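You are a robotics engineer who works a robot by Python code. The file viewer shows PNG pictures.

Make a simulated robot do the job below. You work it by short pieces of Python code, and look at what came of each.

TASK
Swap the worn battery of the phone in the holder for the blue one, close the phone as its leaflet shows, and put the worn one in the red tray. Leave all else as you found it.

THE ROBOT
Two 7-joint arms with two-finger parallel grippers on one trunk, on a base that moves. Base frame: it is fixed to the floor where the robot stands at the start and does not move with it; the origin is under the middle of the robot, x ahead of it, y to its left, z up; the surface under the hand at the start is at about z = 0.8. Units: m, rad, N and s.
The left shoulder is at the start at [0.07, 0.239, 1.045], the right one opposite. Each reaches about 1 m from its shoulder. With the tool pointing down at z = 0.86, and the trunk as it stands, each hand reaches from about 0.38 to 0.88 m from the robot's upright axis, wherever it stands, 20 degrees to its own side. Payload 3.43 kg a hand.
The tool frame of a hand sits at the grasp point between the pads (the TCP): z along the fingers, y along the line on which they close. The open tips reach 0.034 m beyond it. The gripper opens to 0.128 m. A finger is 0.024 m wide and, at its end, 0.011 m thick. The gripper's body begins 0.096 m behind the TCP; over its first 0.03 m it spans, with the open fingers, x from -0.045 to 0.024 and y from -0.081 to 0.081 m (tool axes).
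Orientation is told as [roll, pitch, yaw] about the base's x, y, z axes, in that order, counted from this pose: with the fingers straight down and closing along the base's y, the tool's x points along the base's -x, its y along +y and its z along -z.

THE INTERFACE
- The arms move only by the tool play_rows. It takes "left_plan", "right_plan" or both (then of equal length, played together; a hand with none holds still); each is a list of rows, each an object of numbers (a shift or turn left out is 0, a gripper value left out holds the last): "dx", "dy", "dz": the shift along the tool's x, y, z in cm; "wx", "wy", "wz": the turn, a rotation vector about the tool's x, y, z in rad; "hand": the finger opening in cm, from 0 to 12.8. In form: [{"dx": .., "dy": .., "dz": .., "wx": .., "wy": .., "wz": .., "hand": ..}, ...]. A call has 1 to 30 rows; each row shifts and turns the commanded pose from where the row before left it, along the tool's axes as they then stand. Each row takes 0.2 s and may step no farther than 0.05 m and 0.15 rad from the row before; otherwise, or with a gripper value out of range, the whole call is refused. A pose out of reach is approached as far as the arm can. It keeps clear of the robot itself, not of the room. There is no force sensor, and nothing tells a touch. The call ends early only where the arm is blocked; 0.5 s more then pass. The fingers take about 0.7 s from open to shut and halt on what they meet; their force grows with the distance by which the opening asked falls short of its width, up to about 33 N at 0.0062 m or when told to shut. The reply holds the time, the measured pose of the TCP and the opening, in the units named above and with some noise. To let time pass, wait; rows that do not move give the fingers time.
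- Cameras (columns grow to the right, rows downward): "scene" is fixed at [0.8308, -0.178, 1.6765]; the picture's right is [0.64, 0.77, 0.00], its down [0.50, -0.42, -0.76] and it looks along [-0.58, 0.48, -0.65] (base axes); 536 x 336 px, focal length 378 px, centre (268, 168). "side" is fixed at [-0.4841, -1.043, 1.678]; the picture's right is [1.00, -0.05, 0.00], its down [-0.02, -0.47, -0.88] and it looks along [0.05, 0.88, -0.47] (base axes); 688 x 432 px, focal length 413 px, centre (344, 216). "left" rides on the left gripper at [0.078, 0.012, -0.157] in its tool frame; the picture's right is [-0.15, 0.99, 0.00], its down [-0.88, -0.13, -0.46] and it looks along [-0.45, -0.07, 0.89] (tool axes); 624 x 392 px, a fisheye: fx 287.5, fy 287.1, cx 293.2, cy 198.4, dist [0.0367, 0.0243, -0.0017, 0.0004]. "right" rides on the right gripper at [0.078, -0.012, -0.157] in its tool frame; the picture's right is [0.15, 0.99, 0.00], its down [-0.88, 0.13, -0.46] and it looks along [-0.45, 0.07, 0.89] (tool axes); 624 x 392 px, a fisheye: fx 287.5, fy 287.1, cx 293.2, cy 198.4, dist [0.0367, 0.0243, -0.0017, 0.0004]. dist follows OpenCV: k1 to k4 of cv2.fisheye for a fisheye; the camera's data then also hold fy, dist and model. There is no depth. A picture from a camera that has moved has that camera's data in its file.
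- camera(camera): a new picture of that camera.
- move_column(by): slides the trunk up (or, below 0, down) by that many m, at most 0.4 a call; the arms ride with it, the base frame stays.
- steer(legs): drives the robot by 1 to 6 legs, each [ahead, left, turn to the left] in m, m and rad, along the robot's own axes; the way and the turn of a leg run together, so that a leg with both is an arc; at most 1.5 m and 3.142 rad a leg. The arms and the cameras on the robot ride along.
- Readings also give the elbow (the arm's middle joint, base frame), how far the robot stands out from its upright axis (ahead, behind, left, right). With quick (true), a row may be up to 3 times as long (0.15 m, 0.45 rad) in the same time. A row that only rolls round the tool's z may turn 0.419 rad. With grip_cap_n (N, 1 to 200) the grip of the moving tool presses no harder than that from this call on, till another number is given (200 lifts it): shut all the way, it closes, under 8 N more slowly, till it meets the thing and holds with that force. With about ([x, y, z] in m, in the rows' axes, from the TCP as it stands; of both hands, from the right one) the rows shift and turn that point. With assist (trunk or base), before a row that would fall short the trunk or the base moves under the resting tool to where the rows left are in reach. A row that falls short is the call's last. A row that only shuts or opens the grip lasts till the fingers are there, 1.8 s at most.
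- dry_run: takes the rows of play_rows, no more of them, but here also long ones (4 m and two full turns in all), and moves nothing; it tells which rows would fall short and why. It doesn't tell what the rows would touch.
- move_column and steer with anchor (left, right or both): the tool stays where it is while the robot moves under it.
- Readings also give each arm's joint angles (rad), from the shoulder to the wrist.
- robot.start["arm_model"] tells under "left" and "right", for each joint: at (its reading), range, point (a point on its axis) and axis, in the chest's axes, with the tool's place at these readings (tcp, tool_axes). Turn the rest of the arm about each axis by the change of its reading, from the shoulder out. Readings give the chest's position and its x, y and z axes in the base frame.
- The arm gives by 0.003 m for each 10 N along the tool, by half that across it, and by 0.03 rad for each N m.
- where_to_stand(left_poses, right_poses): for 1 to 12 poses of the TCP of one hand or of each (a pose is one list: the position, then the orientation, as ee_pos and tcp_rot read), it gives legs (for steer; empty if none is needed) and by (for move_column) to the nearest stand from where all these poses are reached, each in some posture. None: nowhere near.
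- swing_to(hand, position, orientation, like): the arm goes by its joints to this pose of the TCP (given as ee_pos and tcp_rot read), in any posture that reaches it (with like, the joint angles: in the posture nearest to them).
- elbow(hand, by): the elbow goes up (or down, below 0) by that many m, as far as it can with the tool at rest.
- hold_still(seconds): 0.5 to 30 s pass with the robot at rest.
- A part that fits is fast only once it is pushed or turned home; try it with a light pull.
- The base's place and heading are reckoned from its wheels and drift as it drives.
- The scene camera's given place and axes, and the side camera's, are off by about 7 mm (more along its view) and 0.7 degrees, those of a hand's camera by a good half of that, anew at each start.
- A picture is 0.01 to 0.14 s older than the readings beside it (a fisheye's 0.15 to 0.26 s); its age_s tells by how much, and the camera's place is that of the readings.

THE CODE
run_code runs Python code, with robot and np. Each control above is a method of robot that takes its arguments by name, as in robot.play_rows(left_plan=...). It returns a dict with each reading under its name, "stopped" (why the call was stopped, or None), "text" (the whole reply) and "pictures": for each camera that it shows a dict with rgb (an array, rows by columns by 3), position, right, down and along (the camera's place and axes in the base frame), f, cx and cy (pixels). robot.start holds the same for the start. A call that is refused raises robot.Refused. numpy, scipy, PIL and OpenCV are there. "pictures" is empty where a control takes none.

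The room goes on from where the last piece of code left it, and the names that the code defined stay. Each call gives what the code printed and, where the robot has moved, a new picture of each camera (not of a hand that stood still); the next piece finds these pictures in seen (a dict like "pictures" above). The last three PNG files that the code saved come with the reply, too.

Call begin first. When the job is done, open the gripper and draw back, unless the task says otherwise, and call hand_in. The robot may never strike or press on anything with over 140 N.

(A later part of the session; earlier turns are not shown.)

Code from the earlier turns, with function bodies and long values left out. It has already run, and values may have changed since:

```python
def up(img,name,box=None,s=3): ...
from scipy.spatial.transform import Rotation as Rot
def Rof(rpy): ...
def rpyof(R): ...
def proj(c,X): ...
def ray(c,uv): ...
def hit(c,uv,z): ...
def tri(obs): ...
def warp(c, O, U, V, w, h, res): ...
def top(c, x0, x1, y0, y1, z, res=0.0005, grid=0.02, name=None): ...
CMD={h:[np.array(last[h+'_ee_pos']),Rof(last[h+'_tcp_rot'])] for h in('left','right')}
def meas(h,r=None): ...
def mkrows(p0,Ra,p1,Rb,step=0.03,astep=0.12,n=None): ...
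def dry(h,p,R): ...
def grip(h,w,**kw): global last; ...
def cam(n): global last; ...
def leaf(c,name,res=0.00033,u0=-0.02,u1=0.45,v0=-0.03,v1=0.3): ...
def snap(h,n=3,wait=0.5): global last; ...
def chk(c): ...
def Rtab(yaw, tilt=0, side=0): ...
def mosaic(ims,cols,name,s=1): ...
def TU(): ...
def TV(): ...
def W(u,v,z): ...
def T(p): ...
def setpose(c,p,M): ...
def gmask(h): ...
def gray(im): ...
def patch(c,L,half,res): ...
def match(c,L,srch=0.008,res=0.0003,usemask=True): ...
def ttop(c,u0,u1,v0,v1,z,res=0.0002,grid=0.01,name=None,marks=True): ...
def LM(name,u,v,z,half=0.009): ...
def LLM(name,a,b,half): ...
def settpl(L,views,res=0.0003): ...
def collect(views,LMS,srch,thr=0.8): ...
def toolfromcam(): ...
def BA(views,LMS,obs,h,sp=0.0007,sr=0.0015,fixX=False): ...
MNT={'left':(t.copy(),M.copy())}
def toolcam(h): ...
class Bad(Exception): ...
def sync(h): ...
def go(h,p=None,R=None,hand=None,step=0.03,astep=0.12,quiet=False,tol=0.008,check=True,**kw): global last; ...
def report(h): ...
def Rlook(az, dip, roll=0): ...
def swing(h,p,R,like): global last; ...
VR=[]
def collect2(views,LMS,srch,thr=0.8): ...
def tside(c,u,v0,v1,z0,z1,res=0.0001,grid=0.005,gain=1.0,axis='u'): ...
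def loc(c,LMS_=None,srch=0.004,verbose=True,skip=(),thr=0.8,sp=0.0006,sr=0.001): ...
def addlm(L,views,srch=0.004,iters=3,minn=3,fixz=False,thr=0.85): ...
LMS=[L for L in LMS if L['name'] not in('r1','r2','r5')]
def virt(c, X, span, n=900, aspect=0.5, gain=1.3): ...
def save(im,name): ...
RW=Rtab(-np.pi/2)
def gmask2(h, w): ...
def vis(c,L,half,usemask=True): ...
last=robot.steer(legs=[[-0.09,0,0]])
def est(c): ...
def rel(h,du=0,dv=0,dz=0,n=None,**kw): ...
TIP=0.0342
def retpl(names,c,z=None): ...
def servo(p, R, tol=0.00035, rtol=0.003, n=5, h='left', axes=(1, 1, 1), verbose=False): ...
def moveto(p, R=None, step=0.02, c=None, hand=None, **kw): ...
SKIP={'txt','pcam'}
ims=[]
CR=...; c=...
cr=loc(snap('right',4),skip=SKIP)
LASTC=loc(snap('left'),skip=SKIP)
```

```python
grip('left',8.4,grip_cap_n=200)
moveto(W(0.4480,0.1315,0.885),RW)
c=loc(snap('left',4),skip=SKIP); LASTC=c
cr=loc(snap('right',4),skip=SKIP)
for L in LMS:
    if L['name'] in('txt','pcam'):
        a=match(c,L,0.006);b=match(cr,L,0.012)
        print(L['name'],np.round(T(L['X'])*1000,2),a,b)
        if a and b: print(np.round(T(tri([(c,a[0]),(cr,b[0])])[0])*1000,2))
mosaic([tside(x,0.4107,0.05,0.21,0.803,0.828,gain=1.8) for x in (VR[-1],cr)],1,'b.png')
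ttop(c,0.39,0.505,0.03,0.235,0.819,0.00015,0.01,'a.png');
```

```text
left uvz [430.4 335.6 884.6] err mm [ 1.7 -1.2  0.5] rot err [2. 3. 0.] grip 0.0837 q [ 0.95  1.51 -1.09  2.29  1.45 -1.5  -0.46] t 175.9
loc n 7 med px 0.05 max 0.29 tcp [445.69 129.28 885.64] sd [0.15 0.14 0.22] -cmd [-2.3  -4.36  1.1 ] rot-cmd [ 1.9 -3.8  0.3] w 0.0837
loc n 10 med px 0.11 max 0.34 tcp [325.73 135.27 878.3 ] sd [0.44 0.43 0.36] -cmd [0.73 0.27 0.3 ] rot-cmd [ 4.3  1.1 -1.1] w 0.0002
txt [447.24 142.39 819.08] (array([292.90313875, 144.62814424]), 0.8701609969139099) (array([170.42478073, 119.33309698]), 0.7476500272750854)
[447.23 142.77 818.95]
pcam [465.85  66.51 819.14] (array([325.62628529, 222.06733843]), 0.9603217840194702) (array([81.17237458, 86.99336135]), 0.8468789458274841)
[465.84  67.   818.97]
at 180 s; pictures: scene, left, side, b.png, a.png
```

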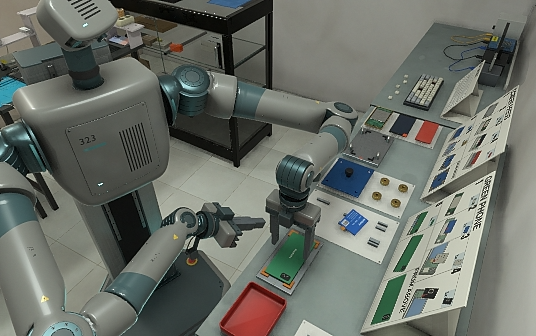

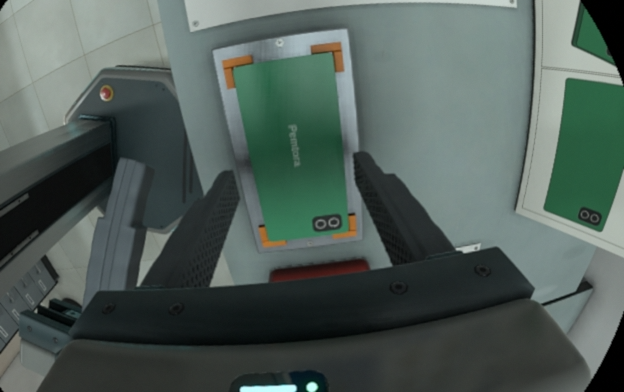

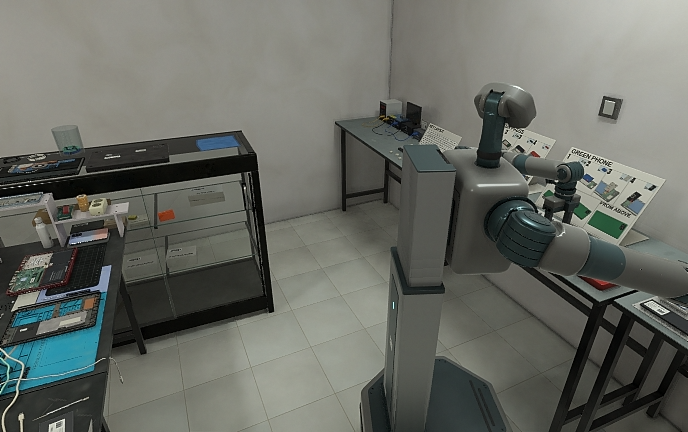

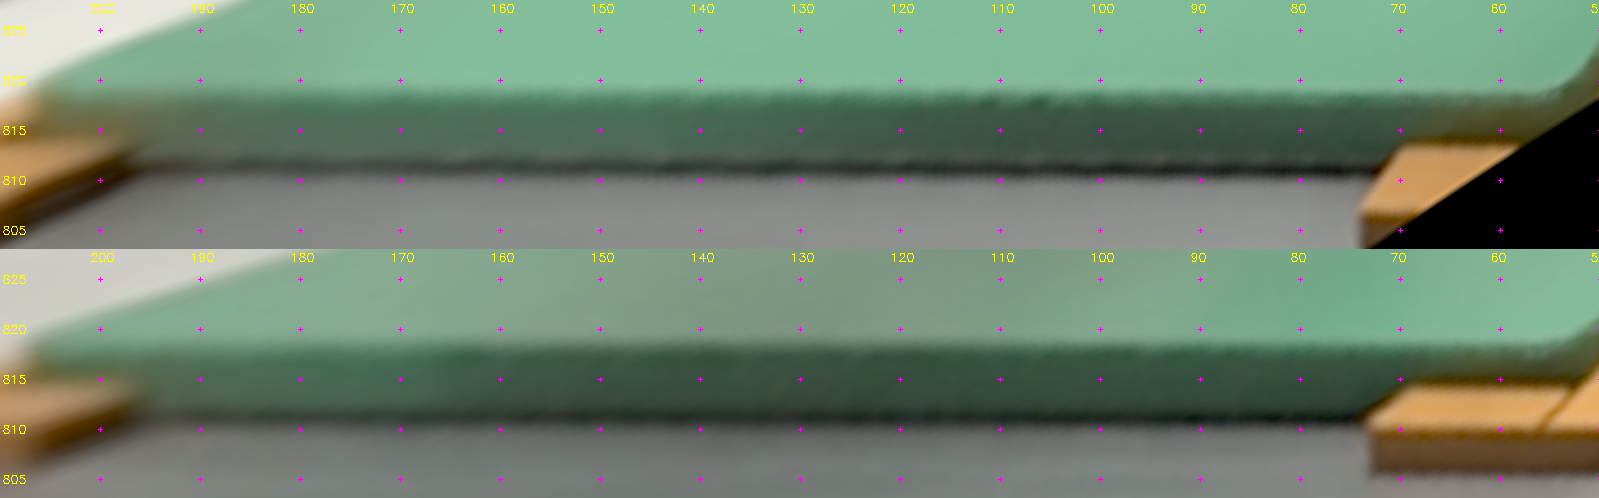

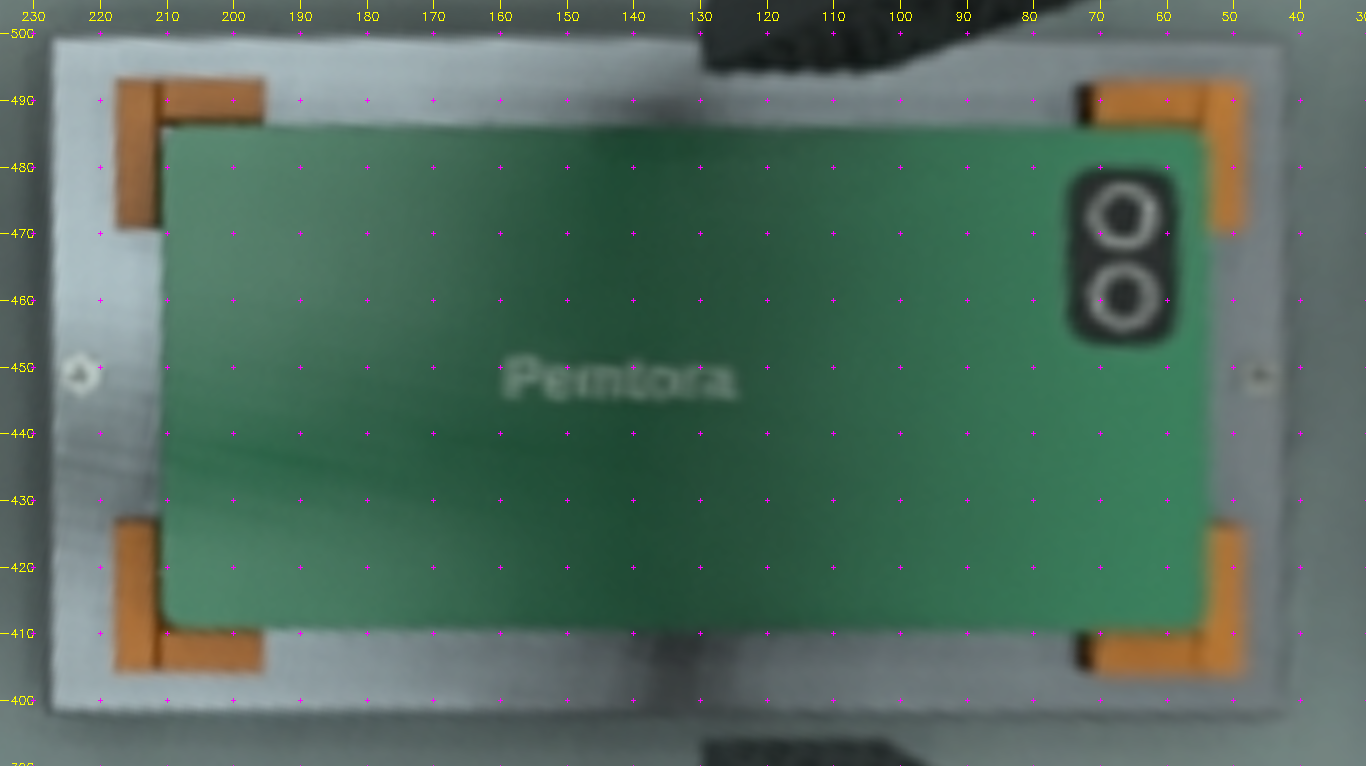

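```python
LASTC=servo(W(0.4480,0.1318,0.862),RW,tol=0.0006,rtol=0.005)
moveto(W(0.4480,0.1318,0.8126+TIP),RW,step=0.004)
LASTC=servo(W(0.4480,0.1318,0.8126+TIP),RW,rtol=0.004)
grip('left',0,grip_cap_n=20)
G_cover=loc(snap('left',4),skip=SKIP)
def inhand_setup(c,pts,half=0.012):
    cc=dict(c);setpose(cc,*MNT['left']);out=[]
    for X in pts:
        L=dict(X=c['fR'].T@(X-c['fp']),U=c['fR'].T@TU(),V=c['fR'].T@TV(),half=half); L['tpl']=gray(patch(cc,L,half,0.0003)); out.append(L)
    return out
def inhand(c,Ls,pr=True):
    cc=dict(c);setpose(cc,*MNT['left']);o=[]
    for L in Ls:
        m=match(cc,L,0.005,usemask=False) if vis(cc,L,L['half'],False) else None
        o.append(None if m is None else (np.round(m[0]-proj(cc,L['X']),2),round(m[1],2)))
    if pr: print('   inhand px',o)
    return o
IH=inhand_setup(G_cover,[W(0.447,0.1428,0.819),W(0.4658,0.067,0.819)])
ims=[]
for i,dz in enumerate([1.2,1.2,1.2,1.2,1.5,2,2,3]):
    rel('left',dz=dz)
    c=loc(snap('left',2),skip=SKIP); inhand(c,IH)
    if c['w']<0.07: break
    if i in(4,7):
        cr2=dict(CR);cr2['rgb']=snap('right',3,wait=0)['rgb']; ims.append(virt(cr2,W(0.44,0.125,0.822),0.18,1400,0.45))
if ims: mosaic(ims,1,'a.png')
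```

```text
servo it 5 tcp [448.38 131.76 861.96] err [ 0.38 -0.04 -0.04] rot [ 2.5 -2.5  1.4] n 5 w 0.0837
servo it 3 tcp [448.18 131.79 846.49] err [ 0.18 -0.01 -0.31] rot [ 2.3 -2.1  1.3] n 5 w 0.0837
left uvz [449.4 131.5 847.1] err mm [ 0.5 -1.8  1.9] rot err [1. 5. 4.] grip 0.0753 q [ 1.04  0.94 -1.16  2.22  1.31 -1.72 -0.04] t 191.3
loc n 5 med px 0.09 max 0.20 tcp [448.33 131.   846.61] sd [0.12 0.09 0.21] -cmd [-0.63 -2.24  1.4 ] rot-cmd [0.3 4.4 4.5] w 0.0753
loc n 5 med px 0.09 max 0.22 tcp [448.33 131.01 846.63] sd [0.12 0.09 0.21] -cmd [-0.63 -2.23  0.22] rot-cmd [0.3 4.4 4.4] w 0.0753
   inhand px [(array([ 0., -0.]), 1.0), (array([ 0., -0.]), 1.0)]
loc n 5 med px 0.08 max 0.21 tcp [448.32 131.01 846.61] sd [0.12 0.09 0.21] -cmd [-0.64 -2.23 -1.  ] rot-cmd [0.3 4.4 4.4] w 0.0753
   inhand px [(array([ 0.  , -0.01]), 1.0), (array([-0.01, -0.  ]), 1.0)]
loc n 5 med px 0.10 max 0.18 tcp [447.91 131.51 850.52] sd [0.13 0.1  0.22] -cmd [-1.05 -1.73  1.7 ] rot-cmd [-0.3  4.7  4.2] w 0.0753
   inhand px [(array([0., 0.]), 1.0), (array([-0., -0.]), 1.0)]
loc n 5 med px 0.11 max 0.26 tcp [448.3  131.7  850.94] sd [0.14 0.11 0.22] -cmd [-0.65 -1.55  0.93] rot-cmd [1.  5.  4.9] w 0.0753
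   inhand px [(array([-0.01,  0.  ]), 1.0), (array([-0.01, -0.  ]), 1.0)]
loc n 5 med px 0.11 max 0.36 tcp [448.77 131.39 853.08] sd [0.17 0.11 0.24] -cmd [-0.18 -1.85  1.56] rot-cmd [1.2 6.2 4.6] w 0.0753
   inhand px [(array([-0.01, -0.  ]), 1.0), (array([-0.01, -0.01]), 1.0)]
loc n 5 med px 0.10 max 0.23 tcp [448.44 131.18 855.33] sd [0.14 0.11 0.21] -cmd [-0.51 -2.07  1.82] rot-cmd [0.9 5.6 4.2] w 0.0753
   inhand px [(array([-0.01,  0.  ]), 1.0), (array([-0., -0.]), 1.0)]
loc n 5 med px 0.13 max 0.36 tcp [448.79 131.7  856.93] sd [0.16 0.12 0.25] -cmd [-0.17 -1.55  1.42] rot-cmd [1.3 5.9 4.5] w 0.0753
   inhand px [(array([-0.01, -0.  ]), 1.0), (array([-0.01, -0.  ]), 1.0)]
loc n 5 med px 0.11 max 0.23 tcp [447.85 131.4  859.59] sd [0.14 0.12 0.22] -cmd [-1.11 -1.84  1.08] rot-cmd [0.7 5.3 4.1] w 0.0753
   inhand px [(array([-0., -0.]), 1.0), (array([-0.01, -0.  ]), 1.0)]
at 200 s; pictures: scene, left, side, a.png
```

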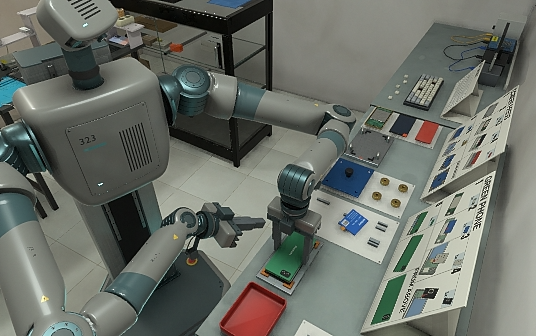

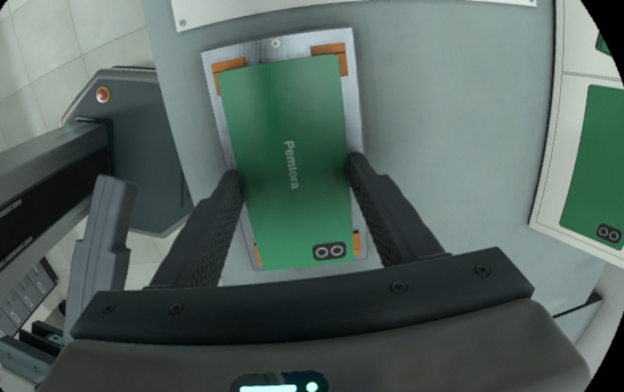

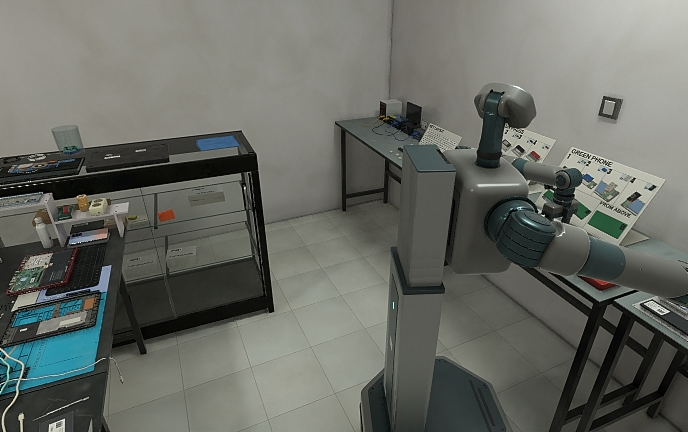

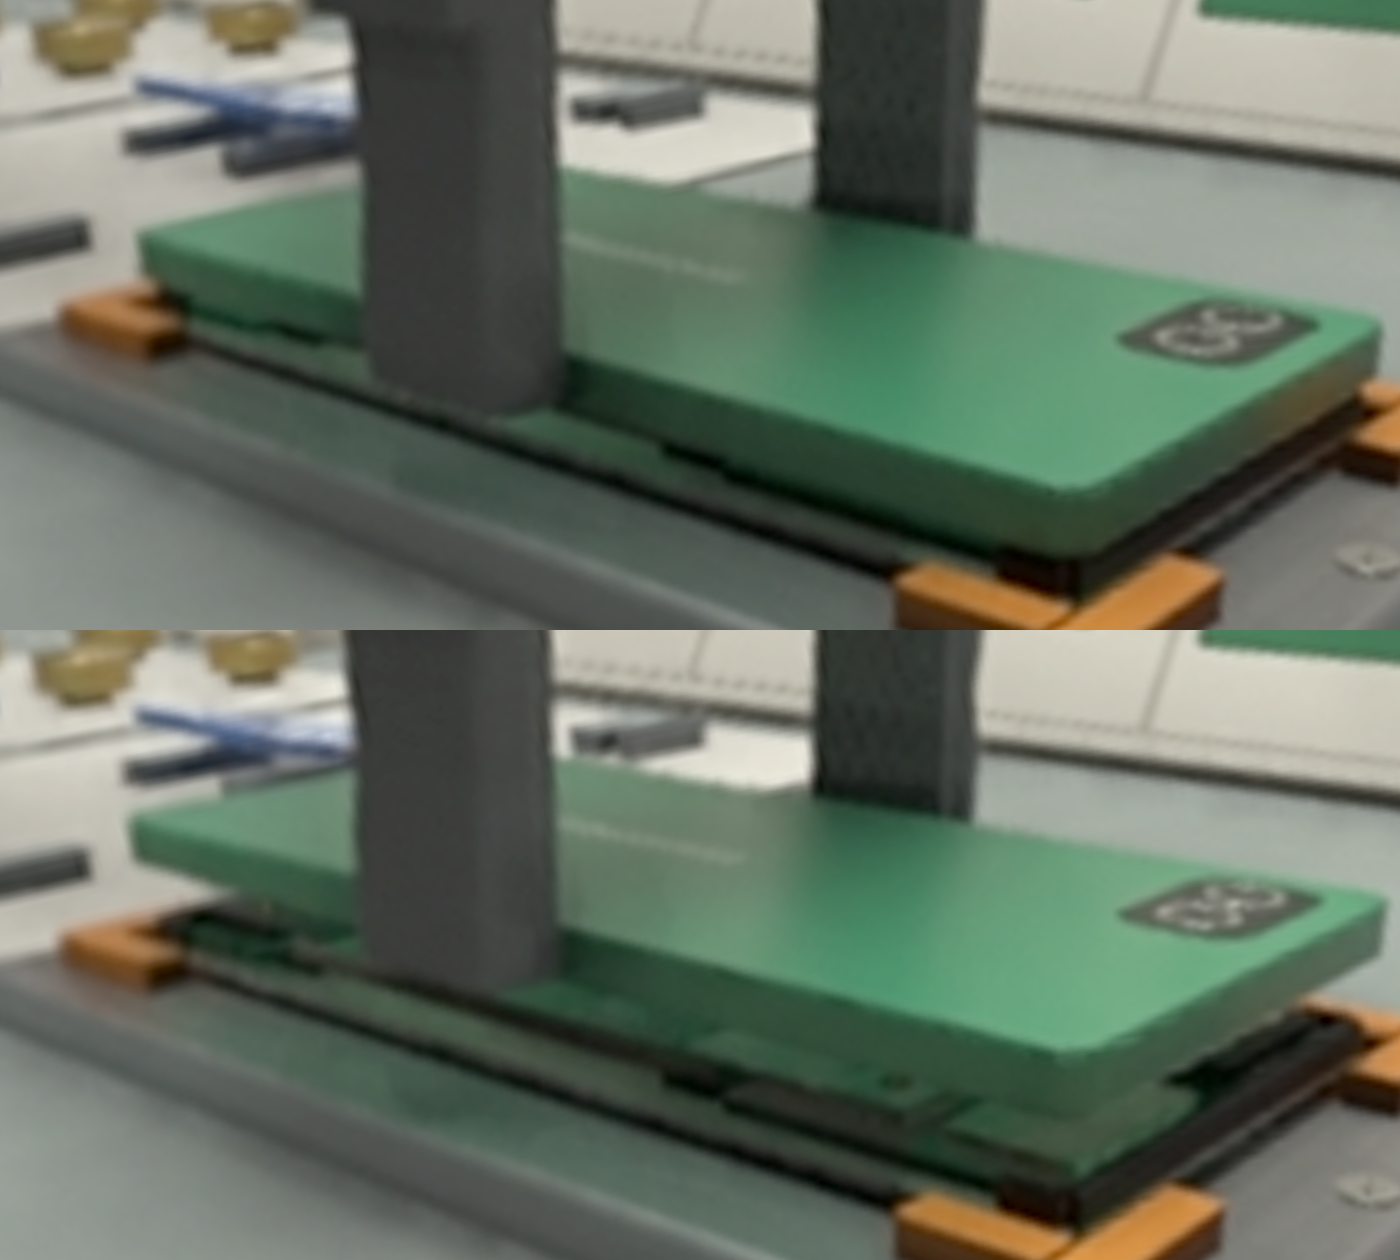

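```python
def hold_ok(c,wmin):
    if c['w']<wmin: raise Bad('lost grip')
for d in [(0,0,4),(0,40,0),(-8,60,0),(-11,60,0),(0,45,0)]:
    rel('left',*d,step=0.008)
    c=loc(snap('left',2),skip=SKIP); inhand(c,IH); hold_ok(c,0.07)
LASTC=c
cr2=dict(CR);cr2['rgb']=snap('right',3,wait=0)['rgb']; save(virt(cr2,W(0.44,0.125,0.815),0.18,1400,0.45),'a.png')
```

```text
loc n 5 med px 0.11 max 0.25 tcp [448.19 131.39 863.42] sd [0.14 0.12 0.23] -cmd [-0.76 -1.85  0.9 ] rot-cmd [0.7 4.6 4.3] w 0.0753
   inhand px [(array([-0.01,  0.  ]), 1.0), (array([-0.01, -0.01]), 1.0)]
loc n 5 med px 0.12 max 0.55 tcp [448.5  171.36 863.18] sd [0.17 0.13 0.23] -cmd [-0.46 -1.88  0.66] rot-cmd [0.9 5.1 4.1] w 0.0753
   inhand px [(array([-0.04, -0.01]), 0.99), (array([-0.01, -0.  ]), 1.0)]
loc n 5 med px 0.15 max 0.35 tcp [441.4  231.41 864.3 ] sd [0.22 0.13 0.3 ] -cmd [ 0.44 -1.84  1.78] rot-cmd [0.1 4.7 4.8] w 0.0753
   inhand px [(array([-0.07, -0.04]), 0.96), (array([-0.01,  0.01]), 1.0)]
loc n 4 med px 0.05 max 0.13 tcp [428.51 290.69 864.11] sd [0.24 0.17 0.38] -cmd [-1.44 -2.56  1.59] rot-cmd [0.6 4.8 4.4] w 0.0753
   inhand px [(array([-0.06, -0.05]), 0.95), (array([-0.01,  0.01]), 1.0)]
loc n 6 med px 0.09 max 0.38 tcp [430.   337.6  863.65] sd [0.16 0.14 0.22] -cmd [ 0.04 -0.64  1.14] rot-cmd [1.4 4.5 4.8] w 0.0753
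   inhand px [(array([-0.03, -0.04]), 0.91), (array([-0.01,  0.02]), 1.0)]
at 210 s; pictures: scene, left, side, a.png
```

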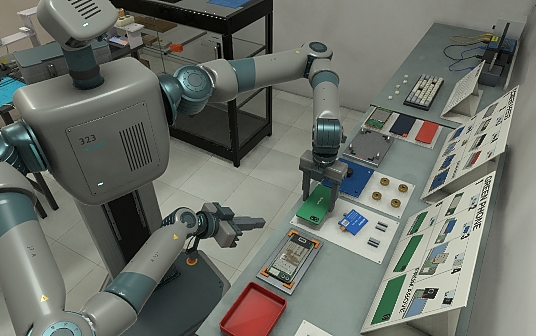

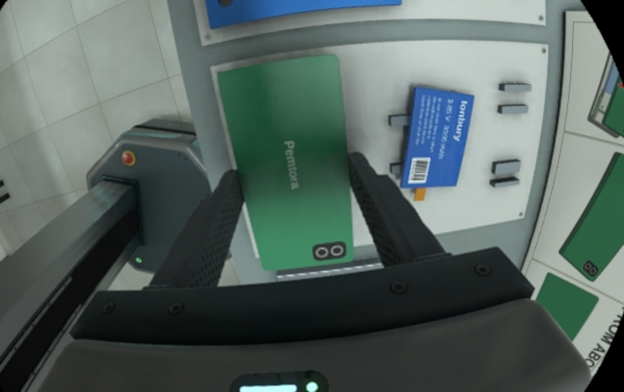

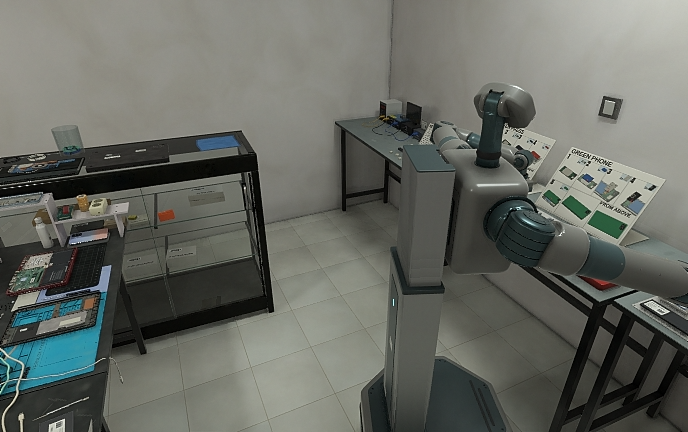

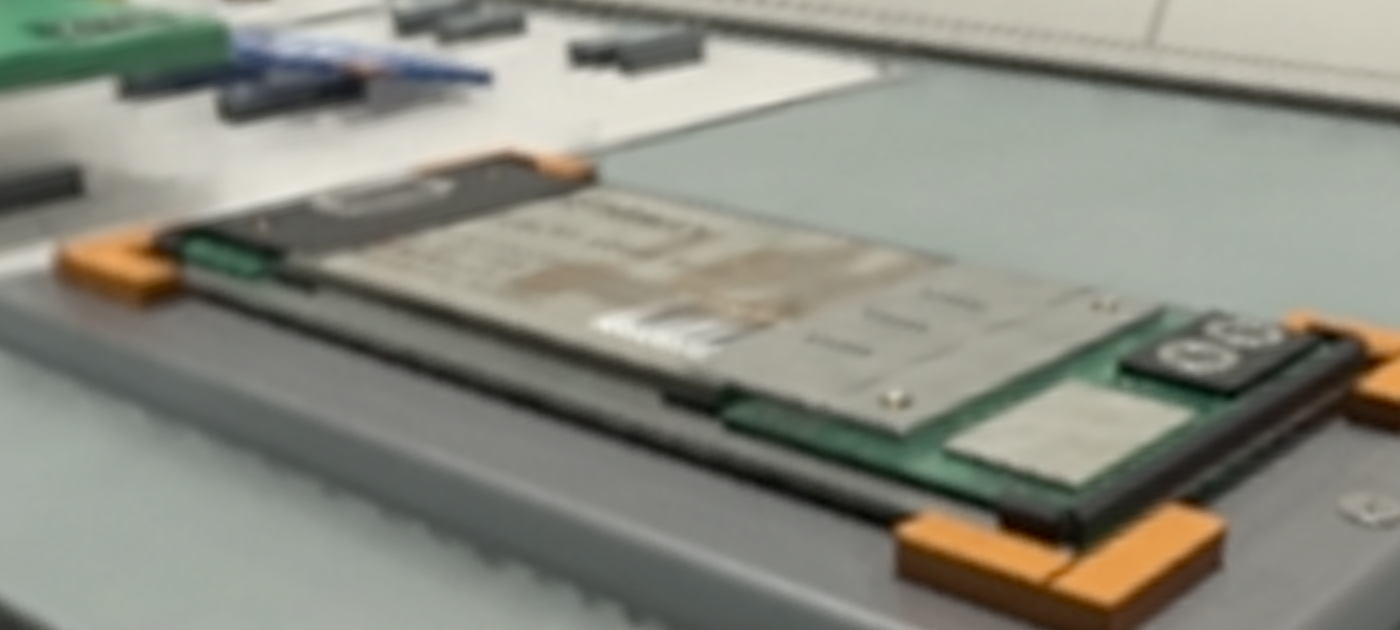

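```python
def descend(zmin,step=0.7,thr=1.2,wmin=None,IH=None,base=None,maxn=25):
    # step down till the located z lags the command by thr mm more than in free air
    offs=[]
    for i in range(maxn):
        c=loc(snap('left',2),skip=SKIP); off=(c['fp'][2]-c['cmd'][0][2])*1000
        if IH: inhand(c,IH)
        if wmin: hold_ok(c,wmin)
        b=base if base is not None else (np.median(offs[:3]) if offs else off)
        if off-b>thr: print('contact',round(off-b,2)); break
        offs.append(off)
        if c['fp'][2]<zmin: print('zmin'); break
        rel('left',dz=-step)
    return c
RG=G_cover['fR']
moveto(W(0.4287,0.3362,0.843),RG,step=0.005)
LASTC=servo(W(0.4287,0.3362,0.840),RG,tol=0.0008,rtol=0.005,n=3)
LASTC=descend(0.835,IH=IH,wmin=0.07)
cr2=dict(CR);cr2['rgb']=snap('right',3,wait=0)['rgb']; save(virt(cr2,W(0.43,0.33,0.81),0.14,1000,0.45),'a.png')
```

```text
servo it 1 tcp [428.62 335.91 839.84] err [-0.08 -0.29 -0.16] rot [0.1 0.4 0.5] n 5 w 0.0753
loc n 5 med px 0.06 max 0.33 tcp [428.61 335.86 839.93] sd [0.14 0.09 0.22] -cmd [ 0.08 -2.19  1.18] rot-cmd [1.4 5.9 5.1] w 0.0753
   inhand px [(array([-0.05, -0.04]), 0.92), (array([-0.  ,  0.02]), 1.0)]
loc n 5 med px 0.07 max 0.33 tcp [428.63 335.86 839.96] sd [0.14 0.1  0.22] -cmd [ 0.1  -2.19  1.91] rot-cmd [1.4 5.8 5.2] w 0.0753
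   inhand px [(array([-0.04, -0.04]), 0.92), (array([-0.01,  0.02]), 1.0)]
loc n 3 med px 0.06 max 0.16 tcp [428.04 336.89 838.82] sd [0.32 0.25 0.33] -cmd [-0.49 -1.17  1.47] rot-cmd [2.2 5.3 5.5] w 0.0753
   inhand px [(array([-0.03, -0.04]), 0.92), (array([-0.01,  0.02]), 1.0)]
loc n 5 med px 0.08 max 0.24 tcp [428.49 335.7  838.13] sd [0.15 0.1  0.24] -cmd [-0.04 -2.35  1.48] rot-cmd [1.2 5.6 5.2] w 0.0753
   inhand px [(array([-0.04, -0.04]), 0.92), (array([-0.01,  0.02]), 1.0)]
loc n 4 med px 0.11 max 0.29 tcp [427.67 336.18 837.2 ] sd [0.16 0.12 0.23] -cmd [-0.86 -1.87  1.25] rot-cmd [1.1 4.3 5.4] w 0.0753
   inhand px [(array([-0.04, -0.04]), 0.93), (array([-0.01,  0.02]), 1.0)]
loc n 5 med px 0.11 max 0.31 tcp [427.98 336.13 837.19] sd [0.14 0.11 0.22] -cmd [-0.55 -1.92  1.94] rot-cmd [1.2 4.3 5.2] w 0.0753
   inhand px [(array([-0.03, -0.04]), 0.92), (array([-0.01,  0.02]), 1.0)]
loc n 5 med px 0.13 max 0.33 tcp [428.   336.13 837.17] sd [0.14 0.11 0.22] -cmd [-0.53 -1.92  2.62] rot-cmd [1.2 4.3 5.2] w 0.0753
   inhand px [(array([-0.04, -0.04]), 0.92), (array([-0.01,  0.02]), 1.0)]
loc n 5 med px 0.12 max 0.30 tcp [428.02 336.13 837.19] sd [0.14 0.11 0.22] -cmd [-0.51 -1.92  3.33] rot-cmd [1.3 4.3 5.2] w 0.0753
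   inhand px [(array([-0.04, -0.05]), 0.92), (array([-0.01,  0.02]), 1.0)]
contact 1.86
at 220 s; pictures: scene, left, side, a.png
```

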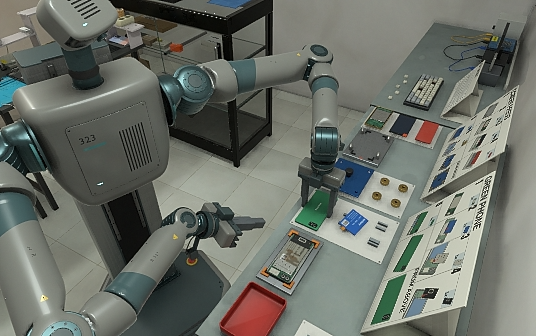

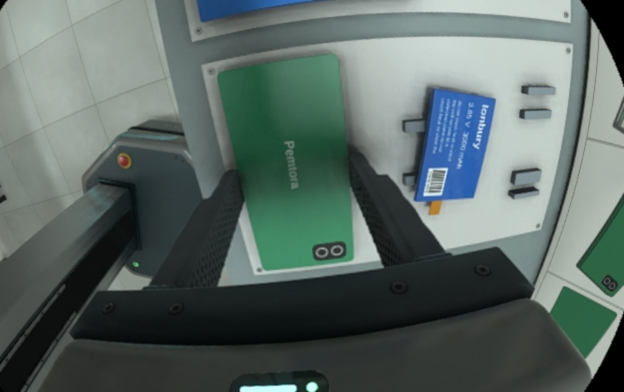

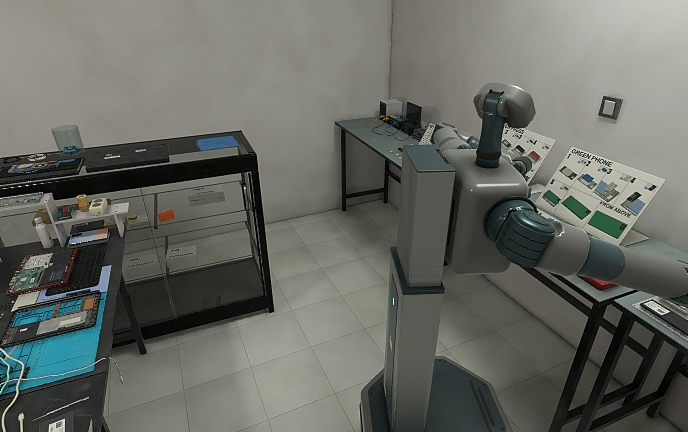

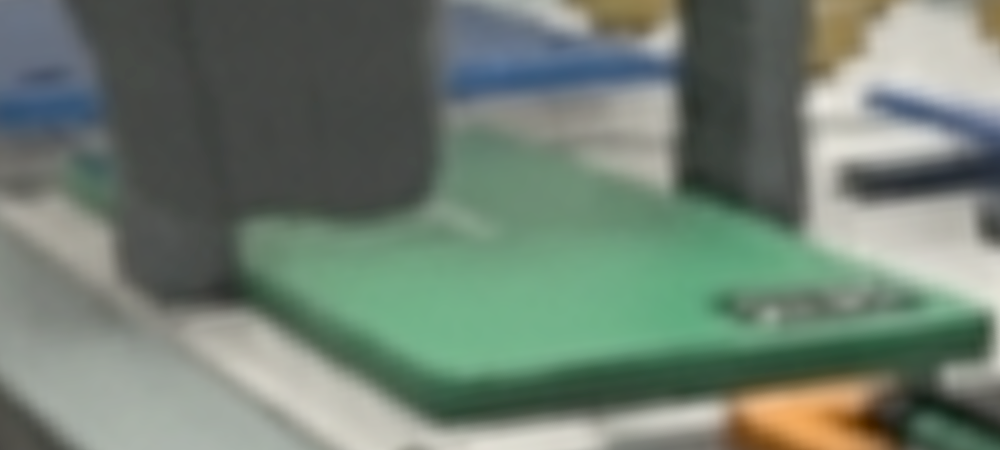

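```python
rel('left',dz=1.8); P_cover=loc(snap('left',3),skip=SKIP)
grip('left',8.4,grip_cap_n=200)
c=loc(snap('left',2),skip=SKIP); inhand(c,IH)
rel('left',dz=15,step=0.005); rel('left',dz=30)
PV=[]
go('left',W(0.449,0.19,0.875),RW,hand=12.8,quiet=True); PV.append(loc(snap('left',5),skip=SKIP))
go('left',W(0.449,0.10,0.862),RW,quiet=True); PV.append(loc(snap('left',5),skip=SKIP))
go('left',W(0.449,0.04,0.885),RW,quiet=True); PV.append(loc(snap('left',5),skip=SKIP))
mosaic([ttop(c,0.40,0.497,0.045,0.22,0.817,0.000125,0.01) for c in PV[1:]],1,'a.png')
```

```text
loc n 5 med px 0.11 max 0.30 tcp [428.31 336.14 837.19] sd [0.14 0.1  0.22] -cmd [-0.22 -1.91  1.54] rot-cmd [1.2 4.3 5.2] w 0.0753
left uvz [430.  336.7 837.1] err mm [ 1.5 -1.3  1.4] rot err [2. 7. 4.] grip 0.0847 q [ 0.85  1.5  -1.12  2.26  1.36 -1.4  -0.46] t 222.1
loc n 5 med px 0.07 max 0.30 tcp [428.6  336.13 837.08] sd [0.14 0.1  0.21] -cmd [ 0.07 -1.92  1.42] rot-cmd [1.4 5.7 5.3] w 0.0847
   inhand px [(array([-0.37,  0.08]), 0.92), (array([-0.24,  0.17]), 0.98)]
loc n 6 med px 0.13 max 1.45 tcp [447.95 188.55 876.76] sd [0.21 0.29 0.3 ] -cmd [-1.05 -1.45  1.76] rot-cmd [ 2.6 -1.8  1.9] w 0.1279
loc n 2 med px 0.10 max 0.18 tcp [449.06  97.73 861.95] sd [0.87 0.3  0.69] -cmd [ 0.06 -2.27 -0.05] rot-cmd [ 2.4 -1.4  4.1] w 0.1279
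loc n 4 med px 0.13 max 1.03 tcp [448.58  37.37 887.03] sd [0.33 0.28 0.4 ] -cmd [-0.42 -2.63  2.03] rot-cmd [ 2.4 -0.6  4.2] w 0.1279
at 230 s; pictures: scene, left, side, a.png
```

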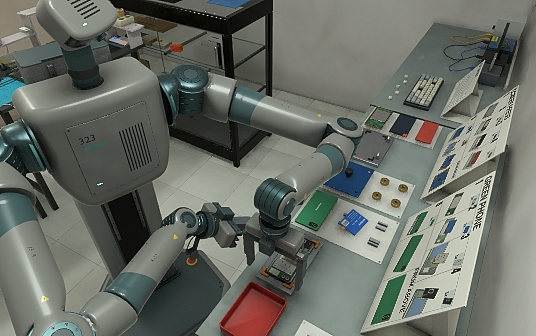

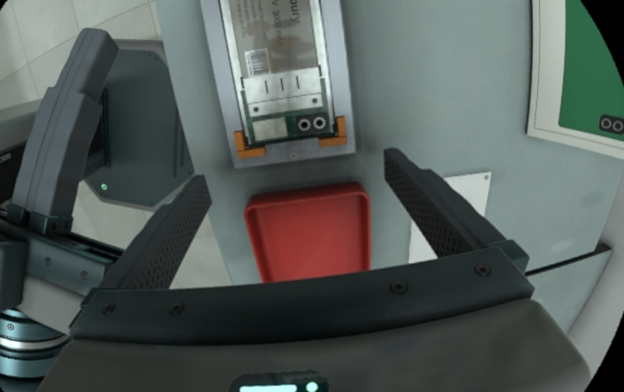

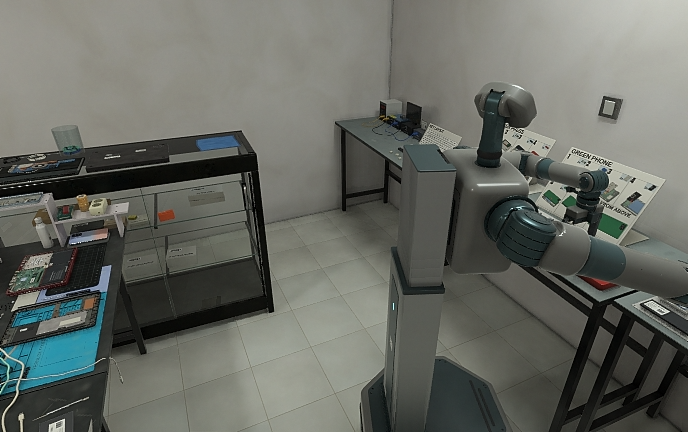

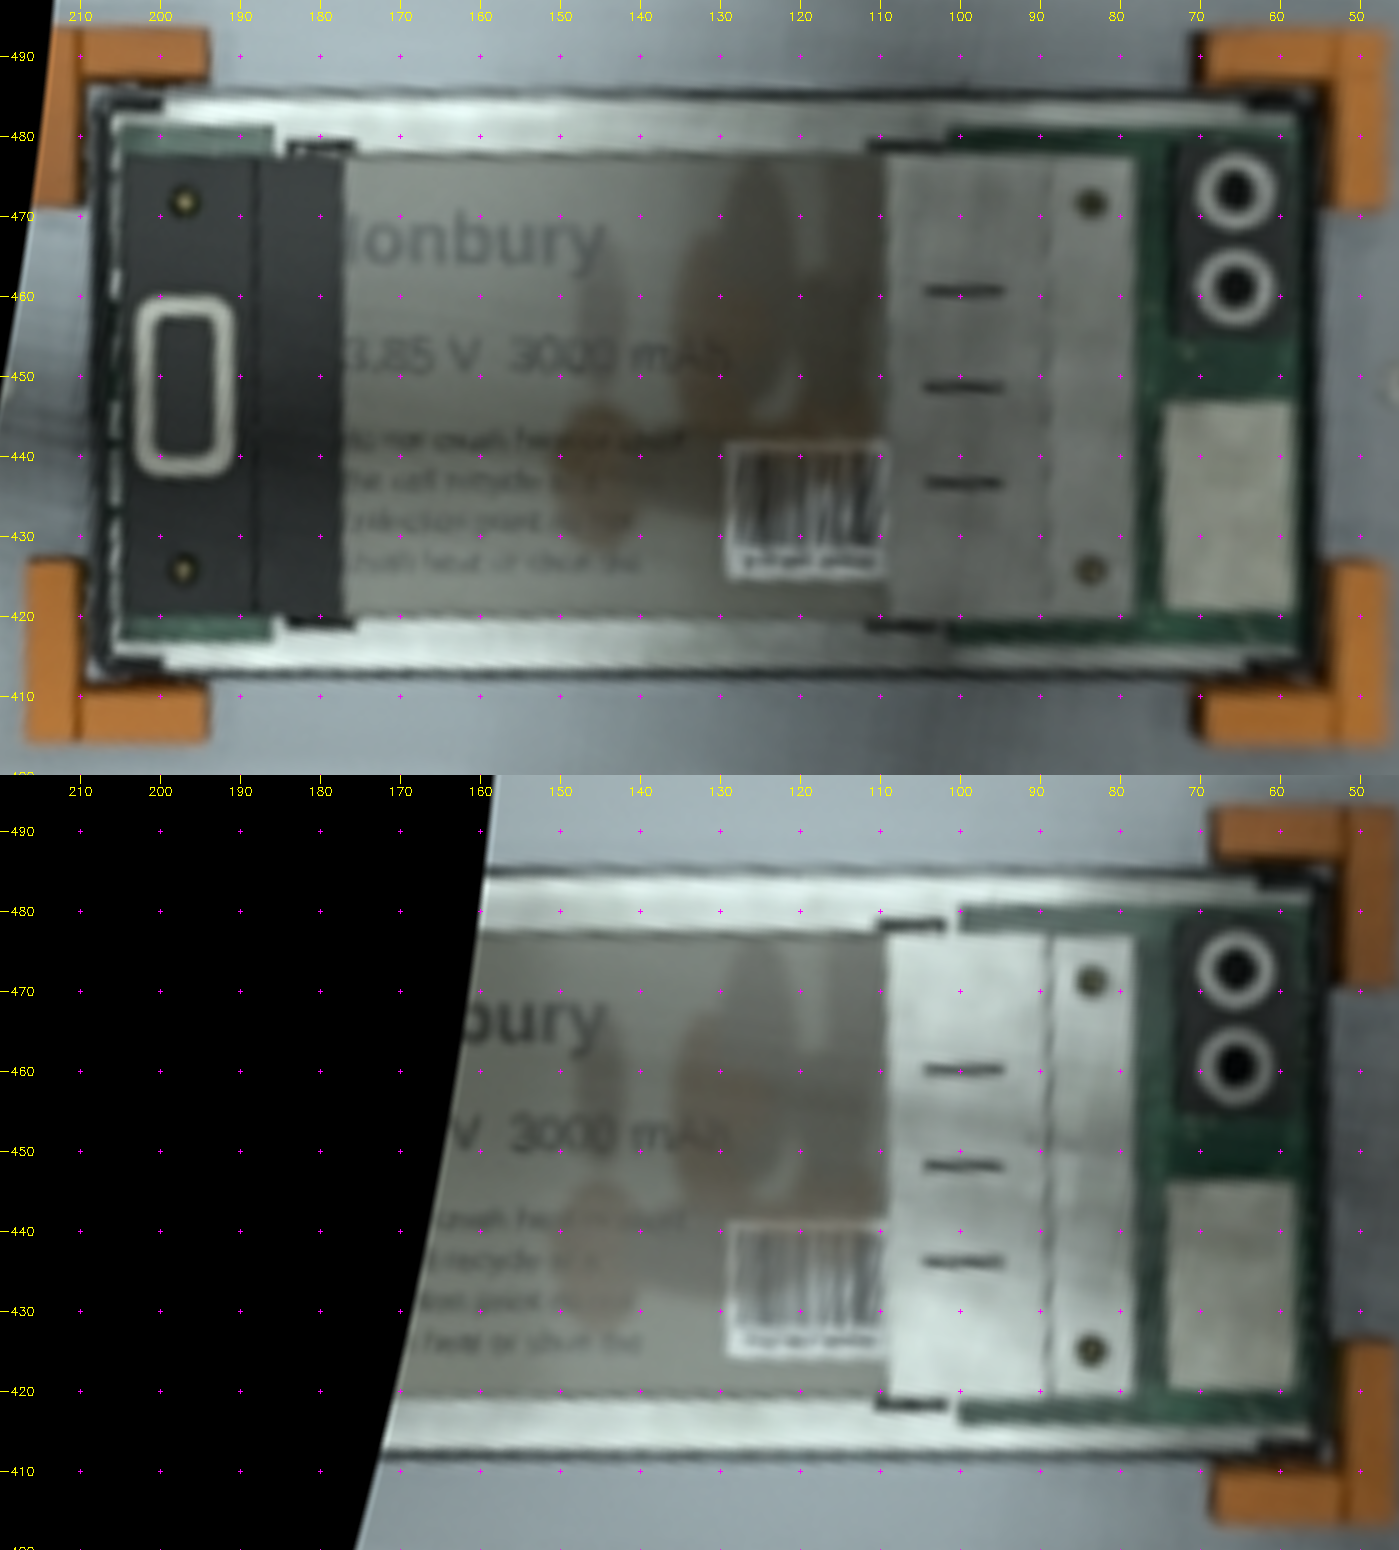

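```python
go('left',W(0.47,0.13,0.93),RW,quiet=True); PV.append(loc(snap('left',5),skip=SKIP))
go('left',W(0.47,0.18,0.92),Rtab(-np.pi/2,-0.3),quiet=True); PV.append(loc(snap('left',5),skip=SKIP))
go('left',W(0.52,0.20,0.93),RW,quiet=True); PV.append(loc(snap('left',5),skip=SKIP))
go('left',W(0.53,0.40,0.97),RW,quiet=True); PV.append(loc(snap('left',5),skip=SKIP))
RV=[loc(snap('right',6),skip=SKIP)]
go('right',W(0.36,0.135,0.90),Rlook(0.9,0.5),hand=12.8,quiet=True)
for p,R in [(W(0.47,0.135,0.882),Rlook(0.35,0.42)),(W(0.47,0.22,0.882),Rlook(0.35,0.42))]:
    go('right',p,R); print('elbow',np.round(T(np.array(last['right_elbow'])),3)); RV.append(loc(snap('right',6),skip=SKIP)); print(T(RV[-1]['position']))
save(virt(RV[1],W(0.43,0.10,0.815),0.10,1400,0.5),'a.png');save(virt(RV[2],W(0.43,0.175,0.815),0.10,1400,0.5),'b.png')
```

```text
loc n 10 med px 0.08 max 0.77 tcp [469.94 127.96 932.24] sd [0.19 0.18 0.23] -cmd [-0.06 -2.04  2.24] rot-cmd [ 2.2 -1.9  2.7] w 0.1279
loc n 8 med px 0.05 max 0.47 tcp [469.66 178.41 921.91] sd [0.28 0.28 0.32] -cmd [-0.34 -1.59  1.91] rot-cmd [0.8 0.6 1.1] w 0.1279
loc n 9 med px 0.05 max 0.20 tcp [520.33 197.66 933.21] sd [0.22 0.23 0.27] -cmd [ 0.33 -2.34  3.21] rot-cmd [-1.1  4.4  0.1] w 0.1279
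loc n 8 med px 0.10 max 0.52 tcp [529.03 400.03 970.59] sd [0.3  0.2  0.26] -cmd [-0.97  0.03  0.59] rot-cmd [-1.6  3.4  1.6] w 0.1279
loc n 13 med px 0.12 max 0.28 tcp [325.37 134.94 878.46] sd [0.49 0.43 0.36] -cmd [ 0.37 -0.06  0.46] rot-cmd [ 4.3  1.4 -0.5] w 0.0002
right uvz [470.7 133.8 883.1] err mm [ 0.7 -1.2  1.1] rot err [-3. -0.  1.] grip 0.1276 q [ 1.04 -0.07 -1.67  1.94 -0.07 -1.4   1.34] t 241.1
elbow [ 0.27  -0.277  0.952]
loc n 13 med px 0.14 max 0.48 tcp [469.49 133.75 882.73] sd [0.38 0.3  0.27] -cmd [-0.51 -1.25  0.73] rot-cmd [-4.4  0.9  0.3] w 0.1276
[0.31617241 0.06349301 0.87172437]
right uvz [472.5 221.1 882. ] err mm [2.5 1.1 0. ] rot err [-5.  0. -3.] grip 0.1276 q [ 1.01 -0.27 -1.68  1.74 -0.08 -1.41  1.35] t 242.8
elbow [ 0.274 -0.194  0.954]
loc n 10 med px 0.09 max 0.36 tcp [470.93 220.06 882.76] sd [0.3  0.29 0.27] -cmd [0.93 0.06 0.76] rot-cmd [-3.9 -0.4  0.4] w 0.1276
[0.31762849 0.14979488 0.87151784]
at 243 s; pictures: scene, right, left, side, a.png, b.png
```

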